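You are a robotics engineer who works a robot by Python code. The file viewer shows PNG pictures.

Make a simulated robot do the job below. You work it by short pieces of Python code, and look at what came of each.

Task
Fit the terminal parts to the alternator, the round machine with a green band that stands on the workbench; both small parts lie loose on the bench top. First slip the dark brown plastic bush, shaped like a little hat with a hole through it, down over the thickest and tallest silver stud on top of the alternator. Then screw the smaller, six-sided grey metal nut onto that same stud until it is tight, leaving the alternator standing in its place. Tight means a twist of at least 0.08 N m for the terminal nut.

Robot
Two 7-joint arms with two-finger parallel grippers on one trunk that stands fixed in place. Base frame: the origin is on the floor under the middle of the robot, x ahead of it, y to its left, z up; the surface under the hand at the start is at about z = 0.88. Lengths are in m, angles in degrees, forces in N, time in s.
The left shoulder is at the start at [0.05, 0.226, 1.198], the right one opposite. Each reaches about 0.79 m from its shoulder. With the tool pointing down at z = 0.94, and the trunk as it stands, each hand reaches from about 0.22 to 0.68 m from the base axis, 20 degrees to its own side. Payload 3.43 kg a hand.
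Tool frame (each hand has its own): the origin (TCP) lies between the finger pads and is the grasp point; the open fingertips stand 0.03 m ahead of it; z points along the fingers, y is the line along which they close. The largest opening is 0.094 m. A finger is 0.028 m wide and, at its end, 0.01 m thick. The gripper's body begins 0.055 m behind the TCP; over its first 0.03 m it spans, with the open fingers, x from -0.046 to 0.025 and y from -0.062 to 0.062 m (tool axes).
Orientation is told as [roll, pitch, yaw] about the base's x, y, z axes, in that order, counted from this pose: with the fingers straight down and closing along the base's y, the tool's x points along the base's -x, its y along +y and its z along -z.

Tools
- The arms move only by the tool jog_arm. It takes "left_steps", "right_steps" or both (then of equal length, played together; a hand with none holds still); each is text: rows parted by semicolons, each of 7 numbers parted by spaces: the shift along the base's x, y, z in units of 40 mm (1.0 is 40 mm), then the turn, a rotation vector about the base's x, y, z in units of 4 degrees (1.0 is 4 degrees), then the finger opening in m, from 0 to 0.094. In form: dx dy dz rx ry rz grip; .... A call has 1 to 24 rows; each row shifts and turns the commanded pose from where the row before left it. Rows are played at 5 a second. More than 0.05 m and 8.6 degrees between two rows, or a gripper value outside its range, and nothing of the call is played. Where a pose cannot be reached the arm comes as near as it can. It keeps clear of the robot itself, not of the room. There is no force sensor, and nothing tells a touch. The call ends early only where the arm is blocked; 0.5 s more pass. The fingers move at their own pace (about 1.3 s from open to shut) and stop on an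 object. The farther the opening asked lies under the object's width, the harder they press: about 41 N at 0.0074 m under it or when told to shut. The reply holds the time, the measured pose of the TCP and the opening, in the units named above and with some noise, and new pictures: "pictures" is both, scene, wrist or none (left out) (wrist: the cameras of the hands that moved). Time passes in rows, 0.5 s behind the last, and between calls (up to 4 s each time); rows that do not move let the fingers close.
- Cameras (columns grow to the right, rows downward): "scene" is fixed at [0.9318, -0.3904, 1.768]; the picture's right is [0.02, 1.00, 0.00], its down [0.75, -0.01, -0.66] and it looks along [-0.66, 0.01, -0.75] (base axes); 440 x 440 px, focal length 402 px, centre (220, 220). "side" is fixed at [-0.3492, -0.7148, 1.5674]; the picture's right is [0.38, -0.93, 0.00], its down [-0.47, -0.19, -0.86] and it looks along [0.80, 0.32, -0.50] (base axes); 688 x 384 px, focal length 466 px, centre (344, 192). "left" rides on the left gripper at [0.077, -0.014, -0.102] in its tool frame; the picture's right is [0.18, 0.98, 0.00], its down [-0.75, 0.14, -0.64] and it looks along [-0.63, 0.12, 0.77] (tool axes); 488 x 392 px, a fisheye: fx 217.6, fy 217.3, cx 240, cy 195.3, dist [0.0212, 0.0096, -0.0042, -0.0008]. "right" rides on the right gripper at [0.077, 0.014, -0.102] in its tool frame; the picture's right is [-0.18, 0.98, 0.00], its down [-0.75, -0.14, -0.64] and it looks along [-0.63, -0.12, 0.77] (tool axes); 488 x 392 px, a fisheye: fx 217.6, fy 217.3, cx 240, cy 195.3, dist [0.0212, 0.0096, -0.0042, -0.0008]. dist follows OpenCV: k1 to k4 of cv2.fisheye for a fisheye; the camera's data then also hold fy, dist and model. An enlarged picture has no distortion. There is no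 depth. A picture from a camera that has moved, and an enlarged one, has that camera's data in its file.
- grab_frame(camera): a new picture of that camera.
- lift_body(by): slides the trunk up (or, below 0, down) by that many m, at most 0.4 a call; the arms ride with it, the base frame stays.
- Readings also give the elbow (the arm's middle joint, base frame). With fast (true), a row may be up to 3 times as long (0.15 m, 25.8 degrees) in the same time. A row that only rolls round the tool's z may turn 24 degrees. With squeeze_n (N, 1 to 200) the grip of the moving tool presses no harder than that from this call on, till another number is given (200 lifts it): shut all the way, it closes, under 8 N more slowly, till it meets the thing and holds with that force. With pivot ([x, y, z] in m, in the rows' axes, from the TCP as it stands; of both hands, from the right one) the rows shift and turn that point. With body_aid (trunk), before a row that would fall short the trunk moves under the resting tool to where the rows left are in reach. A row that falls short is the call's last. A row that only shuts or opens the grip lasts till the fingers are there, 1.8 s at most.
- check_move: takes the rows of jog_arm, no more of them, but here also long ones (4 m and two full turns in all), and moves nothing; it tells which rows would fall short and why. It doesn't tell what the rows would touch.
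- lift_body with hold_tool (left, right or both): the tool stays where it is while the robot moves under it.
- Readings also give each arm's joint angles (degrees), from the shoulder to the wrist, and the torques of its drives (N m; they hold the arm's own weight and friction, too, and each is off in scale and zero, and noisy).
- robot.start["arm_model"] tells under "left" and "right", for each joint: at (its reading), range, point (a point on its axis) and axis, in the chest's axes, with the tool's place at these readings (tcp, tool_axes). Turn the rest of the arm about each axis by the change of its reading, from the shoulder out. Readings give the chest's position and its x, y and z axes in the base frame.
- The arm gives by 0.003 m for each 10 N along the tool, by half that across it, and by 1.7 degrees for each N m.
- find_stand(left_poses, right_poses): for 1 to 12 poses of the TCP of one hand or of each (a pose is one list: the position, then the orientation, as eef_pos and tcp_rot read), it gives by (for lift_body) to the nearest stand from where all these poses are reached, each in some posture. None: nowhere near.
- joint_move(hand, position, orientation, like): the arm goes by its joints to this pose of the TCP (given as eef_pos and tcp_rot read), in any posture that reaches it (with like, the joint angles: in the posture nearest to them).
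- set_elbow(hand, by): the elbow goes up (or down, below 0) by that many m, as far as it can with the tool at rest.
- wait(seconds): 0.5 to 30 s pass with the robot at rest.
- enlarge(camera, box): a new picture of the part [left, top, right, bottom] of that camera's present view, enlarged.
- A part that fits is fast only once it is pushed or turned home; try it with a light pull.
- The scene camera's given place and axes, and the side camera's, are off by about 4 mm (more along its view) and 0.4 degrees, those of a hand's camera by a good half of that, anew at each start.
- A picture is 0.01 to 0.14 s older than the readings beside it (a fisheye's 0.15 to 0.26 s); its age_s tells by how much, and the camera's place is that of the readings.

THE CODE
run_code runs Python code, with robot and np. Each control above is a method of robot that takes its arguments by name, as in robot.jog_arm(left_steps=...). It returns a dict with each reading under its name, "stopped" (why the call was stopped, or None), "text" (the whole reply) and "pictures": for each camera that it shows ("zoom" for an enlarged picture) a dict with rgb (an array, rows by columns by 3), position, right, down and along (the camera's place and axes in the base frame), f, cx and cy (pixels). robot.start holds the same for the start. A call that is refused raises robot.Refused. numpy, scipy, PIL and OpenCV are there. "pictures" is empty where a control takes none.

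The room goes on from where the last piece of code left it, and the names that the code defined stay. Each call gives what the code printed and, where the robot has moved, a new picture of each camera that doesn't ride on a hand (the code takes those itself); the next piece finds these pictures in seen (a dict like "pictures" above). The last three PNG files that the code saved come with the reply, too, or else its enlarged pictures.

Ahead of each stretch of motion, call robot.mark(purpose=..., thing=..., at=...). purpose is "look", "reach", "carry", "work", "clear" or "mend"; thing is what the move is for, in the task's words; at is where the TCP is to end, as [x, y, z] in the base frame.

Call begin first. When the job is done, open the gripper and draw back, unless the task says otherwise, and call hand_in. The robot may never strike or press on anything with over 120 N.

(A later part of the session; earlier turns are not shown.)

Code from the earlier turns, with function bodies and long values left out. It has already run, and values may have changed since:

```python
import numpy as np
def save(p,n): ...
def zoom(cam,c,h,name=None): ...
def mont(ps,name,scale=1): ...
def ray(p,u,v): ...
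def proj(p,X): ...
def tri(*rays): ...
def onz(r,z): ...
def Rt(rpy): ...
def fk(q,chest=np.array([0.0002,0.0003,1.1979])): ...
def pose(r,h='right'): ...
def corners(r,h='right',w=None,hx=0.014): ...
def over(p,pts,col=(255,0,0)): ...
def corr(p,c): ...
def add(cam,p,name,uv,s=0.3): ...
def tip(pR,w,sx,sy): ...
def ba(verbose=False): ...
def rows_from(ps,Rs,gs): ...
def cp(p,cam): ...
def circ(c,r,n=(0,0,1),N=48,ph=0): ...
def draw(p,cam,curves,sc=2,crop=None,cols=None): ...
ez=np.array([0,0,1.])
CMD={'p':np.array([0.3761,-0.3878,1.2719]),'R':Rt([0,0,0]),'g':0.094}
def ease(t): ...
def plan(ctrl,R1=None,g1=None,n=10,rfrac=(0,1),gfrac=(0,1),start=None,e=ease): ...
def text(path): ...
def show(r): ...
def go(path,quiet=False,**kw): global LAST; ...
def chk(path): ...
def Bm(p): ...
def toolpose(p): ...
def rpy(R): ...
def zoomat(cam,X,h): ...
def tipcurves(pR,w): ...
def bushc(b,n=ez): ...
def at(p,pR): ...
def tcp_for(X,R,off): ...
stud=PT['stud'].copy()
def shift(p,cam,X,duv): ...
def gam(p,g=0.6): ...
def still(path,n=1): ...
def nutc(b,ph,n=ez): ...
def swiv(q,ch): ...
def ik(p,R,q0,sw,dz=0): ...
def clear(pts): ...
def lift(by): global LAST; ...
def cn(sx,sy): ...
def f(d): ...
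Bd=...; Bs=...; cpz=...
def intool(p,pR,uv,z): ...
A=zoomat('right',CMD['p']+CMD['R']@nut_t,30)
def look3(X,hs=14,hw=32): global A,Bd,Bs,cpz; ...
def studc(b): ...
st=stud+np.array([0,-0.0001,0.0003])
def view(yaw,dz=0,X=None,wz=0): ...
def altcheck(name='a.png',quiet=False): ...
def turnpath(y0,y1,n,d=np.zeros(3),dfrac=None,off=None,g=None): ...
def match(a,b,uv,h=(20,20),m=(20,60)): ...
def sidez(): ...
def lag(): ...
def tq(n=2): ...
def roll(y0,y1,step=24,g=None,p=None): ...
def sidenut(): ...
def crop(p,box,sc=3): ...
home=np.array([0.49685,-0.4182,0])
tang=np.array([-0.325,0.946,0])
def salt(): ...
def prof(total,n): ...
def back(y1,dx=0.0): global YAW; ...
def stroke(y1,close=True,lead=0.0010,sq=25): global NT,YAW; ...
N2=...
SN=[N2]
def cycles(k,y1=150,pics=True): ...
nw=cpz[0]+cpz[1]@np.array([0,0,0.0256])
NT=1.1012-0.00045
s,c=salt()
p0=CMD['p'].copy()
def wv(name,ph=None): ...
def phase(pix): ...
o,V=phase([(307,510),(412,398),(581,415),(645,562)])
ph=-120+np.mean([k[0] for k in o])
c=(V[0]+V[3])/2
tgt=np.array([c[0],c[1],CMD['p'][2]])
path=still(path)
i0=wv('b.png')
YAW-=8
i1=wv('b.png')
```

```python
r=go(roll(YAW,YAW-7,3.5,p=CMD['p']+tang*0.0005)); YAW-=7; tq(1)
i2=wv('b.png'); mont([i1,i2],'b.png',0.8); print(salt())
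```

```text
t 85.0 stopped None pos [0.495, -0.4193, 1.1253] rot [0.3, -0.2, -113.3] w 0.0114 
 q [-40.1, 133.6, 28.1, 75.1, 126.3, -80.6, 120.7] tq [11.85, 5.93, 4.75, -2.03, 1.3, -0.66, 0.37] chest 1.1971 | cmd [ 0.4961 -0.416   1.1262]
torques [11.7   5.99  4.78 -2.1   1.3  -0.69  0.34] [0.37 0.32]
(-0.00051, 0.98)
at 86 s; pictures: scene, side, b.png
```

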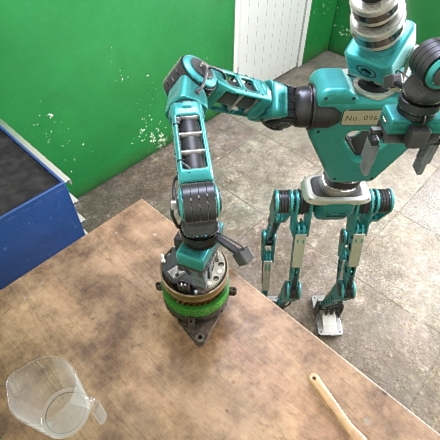

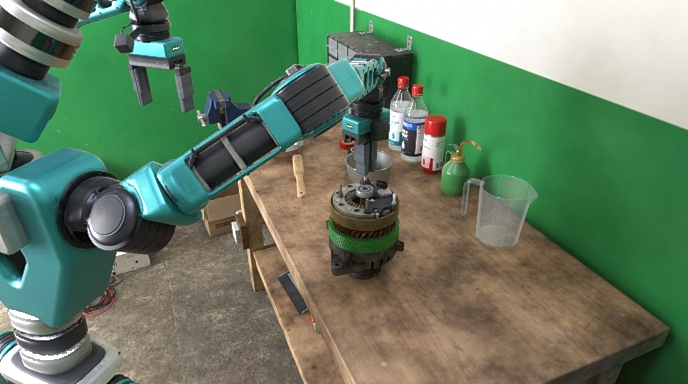

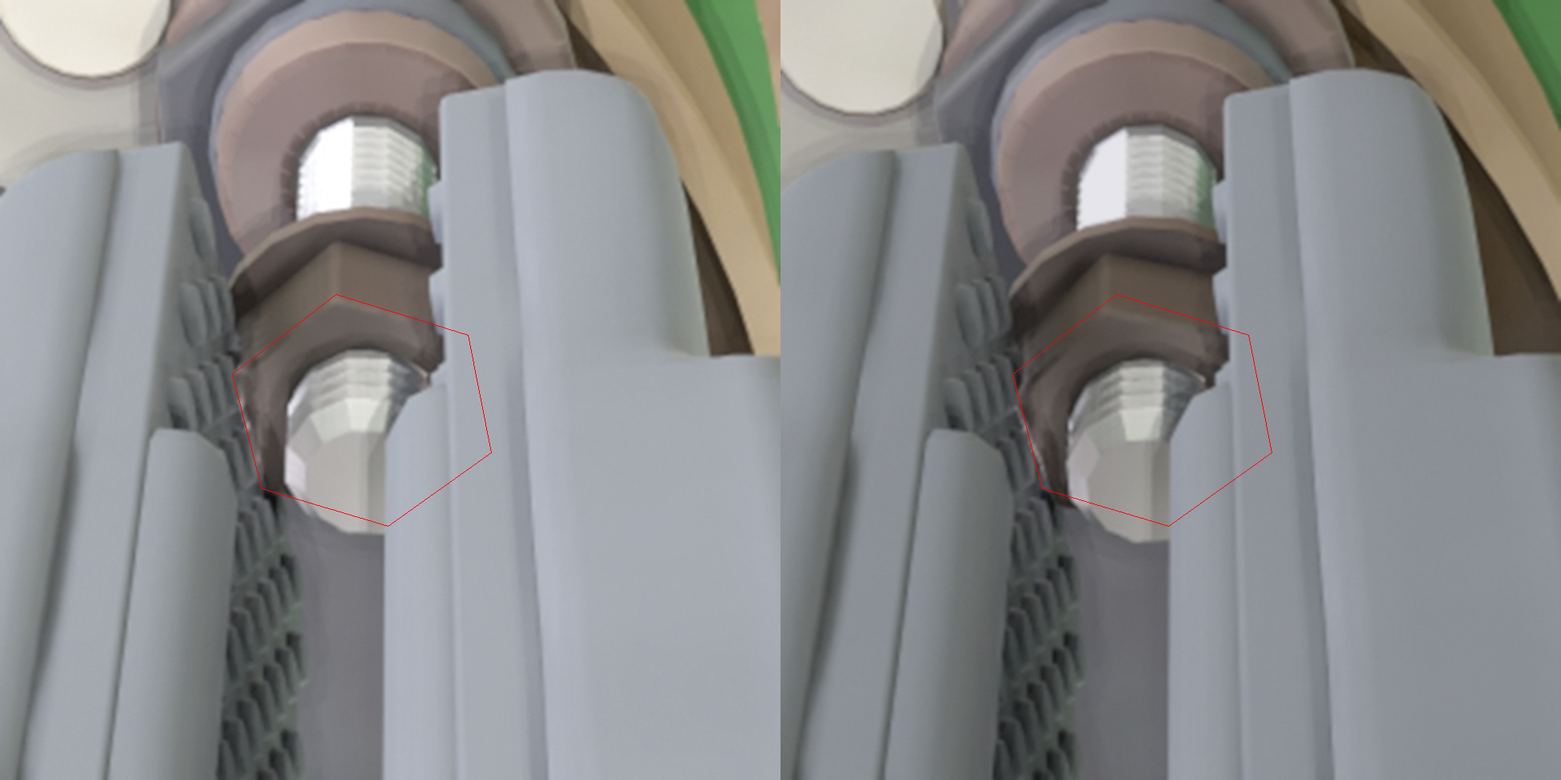

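```python
end=np.array([0.43,-0.41,1.27])
robot.mark(purpose='clear',thing='grey metal nut',at=end.tolist())
p1=[dict(CMD,g=0.028)]
p2=plan([CMD['p']+ez*0.07,CMD['p']+ez*0.12,end],g1=0.094,n=9,start=p1[-1],gfrac=(0.15,0.9))
if chk(p1+p2):
    r=go(p1+p2)
    X=np.array([stud[0],stud[1],1.09])
    a=zoomat('side',X,16); b=zoomat('scene',X,16)
    Xn=np.array([st[0],st[1],1.1008])+tang*salt()[0]
    mont([draw(gam(a,.75),'side',nutc(Xn,18)[1:2],2,(X,380)),draw(gam(b,.75),'scene',nutc(Xn,18)[1:2],2)],'a.png')
    print(altcheck('b.png')); print(salt())
```

```text
max step 0.02669307280257203 max turn 1.0266336826387049e-14
every row is in reach
t 88.3 stopped None pos [0.427, -0.4124, 1.2705] rot [0.3, 0.1, -113.9] w 0.0929 
 q [-19.9, 133.4, 28.6, 76.4, 129.2, -100.0, 122.7] tq [8.98, 7.48, 4.42, -3.9, 0.16, -0.13, -0.04] chest 1.1971 | cmd [ 0.43 -0.41  1.27]
{'slugL': (0.25, -1.5, 0.99), 'slugR': (0.0, 1.5, 0.99), 'sst2': (0.25, -1.25, 0.98), 'sconn': (-1.25, -0.25, 0.98), 'shexpin': (-1.5, 0.0, 0.98), 'sdisc': (-1.0, 0.5, 0.96), 'shole': (-0.75, 0.75, 0.99), 'dlugL': (0.25, -0.5, 0.97), 'dlugR': (-0.25, 1.0, 1.0), 'dst2': (-0.5, 0.5, 0.98), 'dst1': (-0.75, 0.0, 0.96), 'dst3': (0.25, -0.5, 0.96), 'dconn': (1.0, 0.5, 0.98), 'dfins': (0.25, 0.5, 0.97)}
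{'slugL': (0.25, -1.5, 0.99), 'slugR': (0.0, 1.5, 0.99), 'sst2': (0.25, -1.25, 0.98), 'sconn': (-1.25, -0.25, 0.98), 'shexpin': (-1.5, 0.0, 0.98), 'sdisc': (-1.0, 0.5, 0.96), 'shole': (-0.75, 0.75, 0.99), 'dlugL': (0.25, -0.5, 0.97), 'dlugR': (-0.25, 1.0, 1.0), 'dst2': (-0.5, 0.5, 0.98), 'dst1': (-0.75, 0.0, 0.96), 'dst3': (0.25, -0.5, 0.96), 'dconn': (1.0, 0.5, 0.98), 'dfins': (0.25, 0.5, 0.97)}
(-0.00051, 0.99)
at 88 s; pictures: scene, side, a.png, b.png
```

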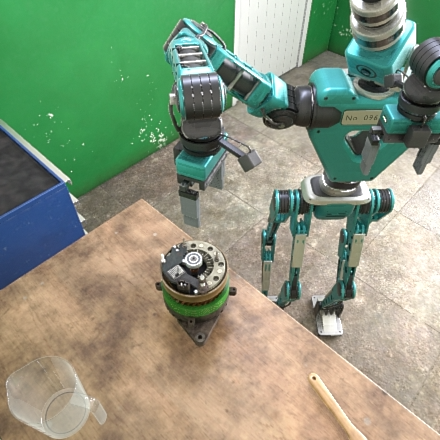

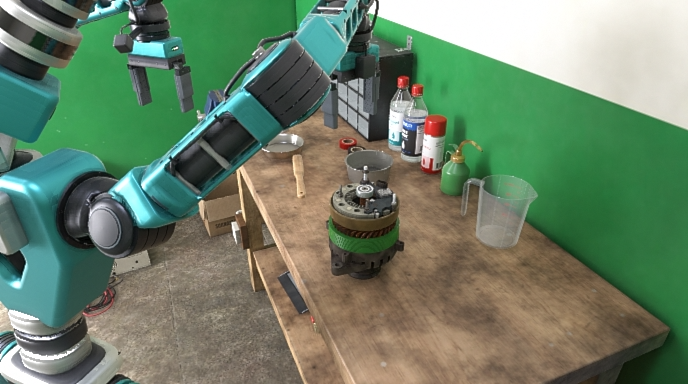

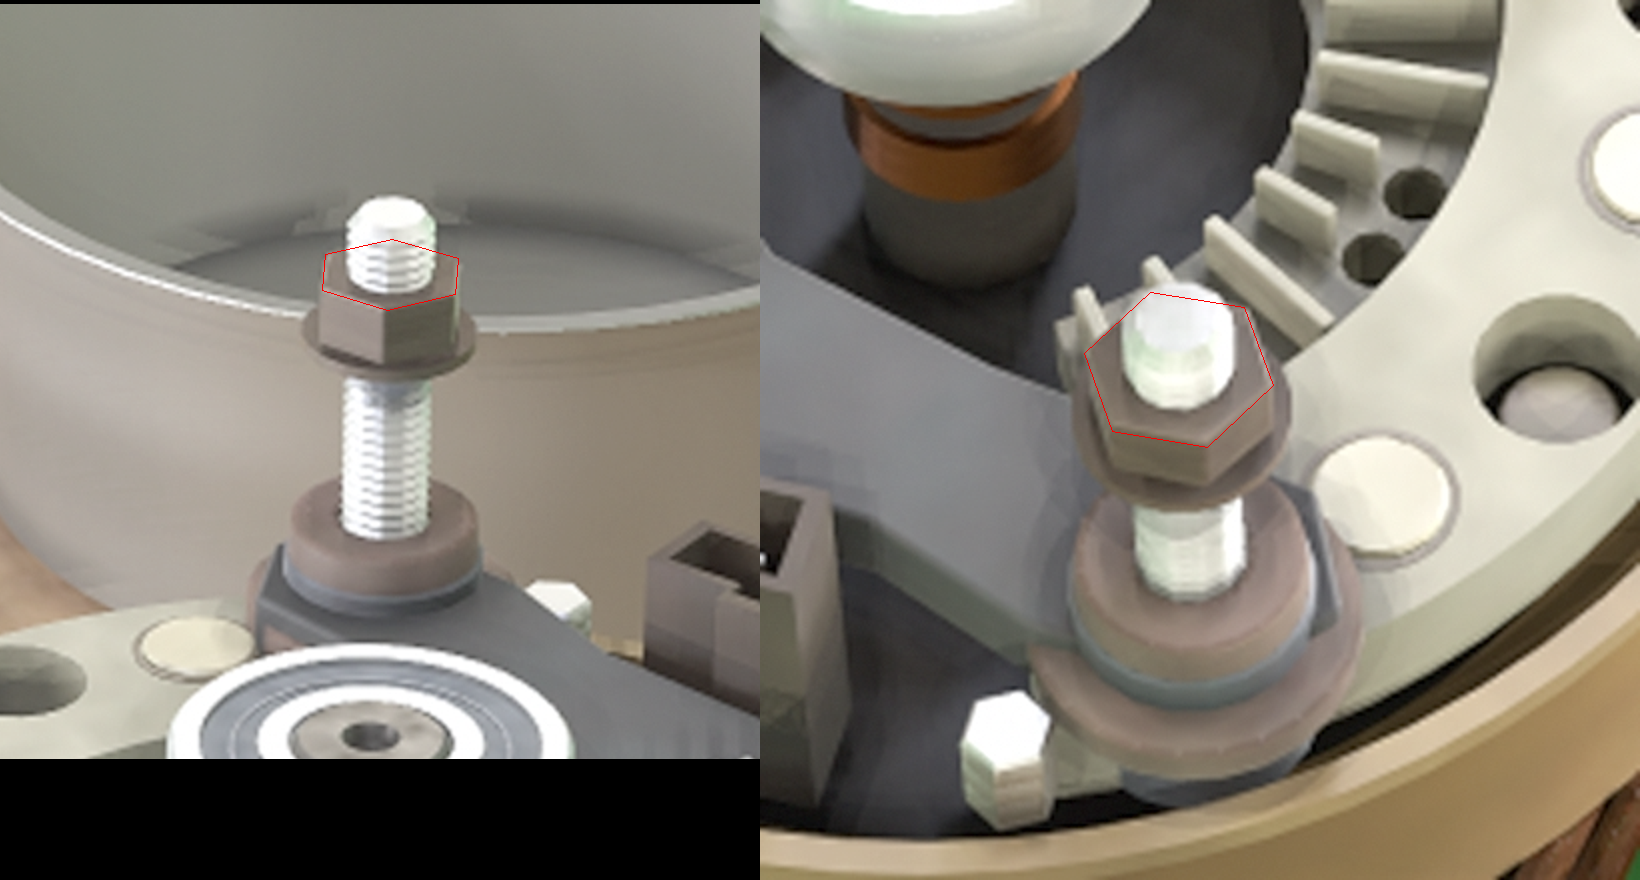

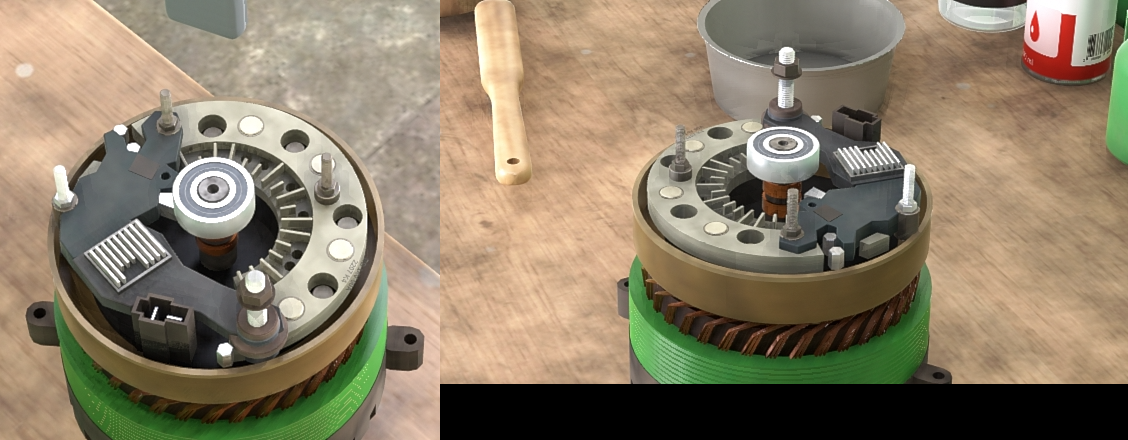

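Request:
hand_in()

```text
Handed in.
```

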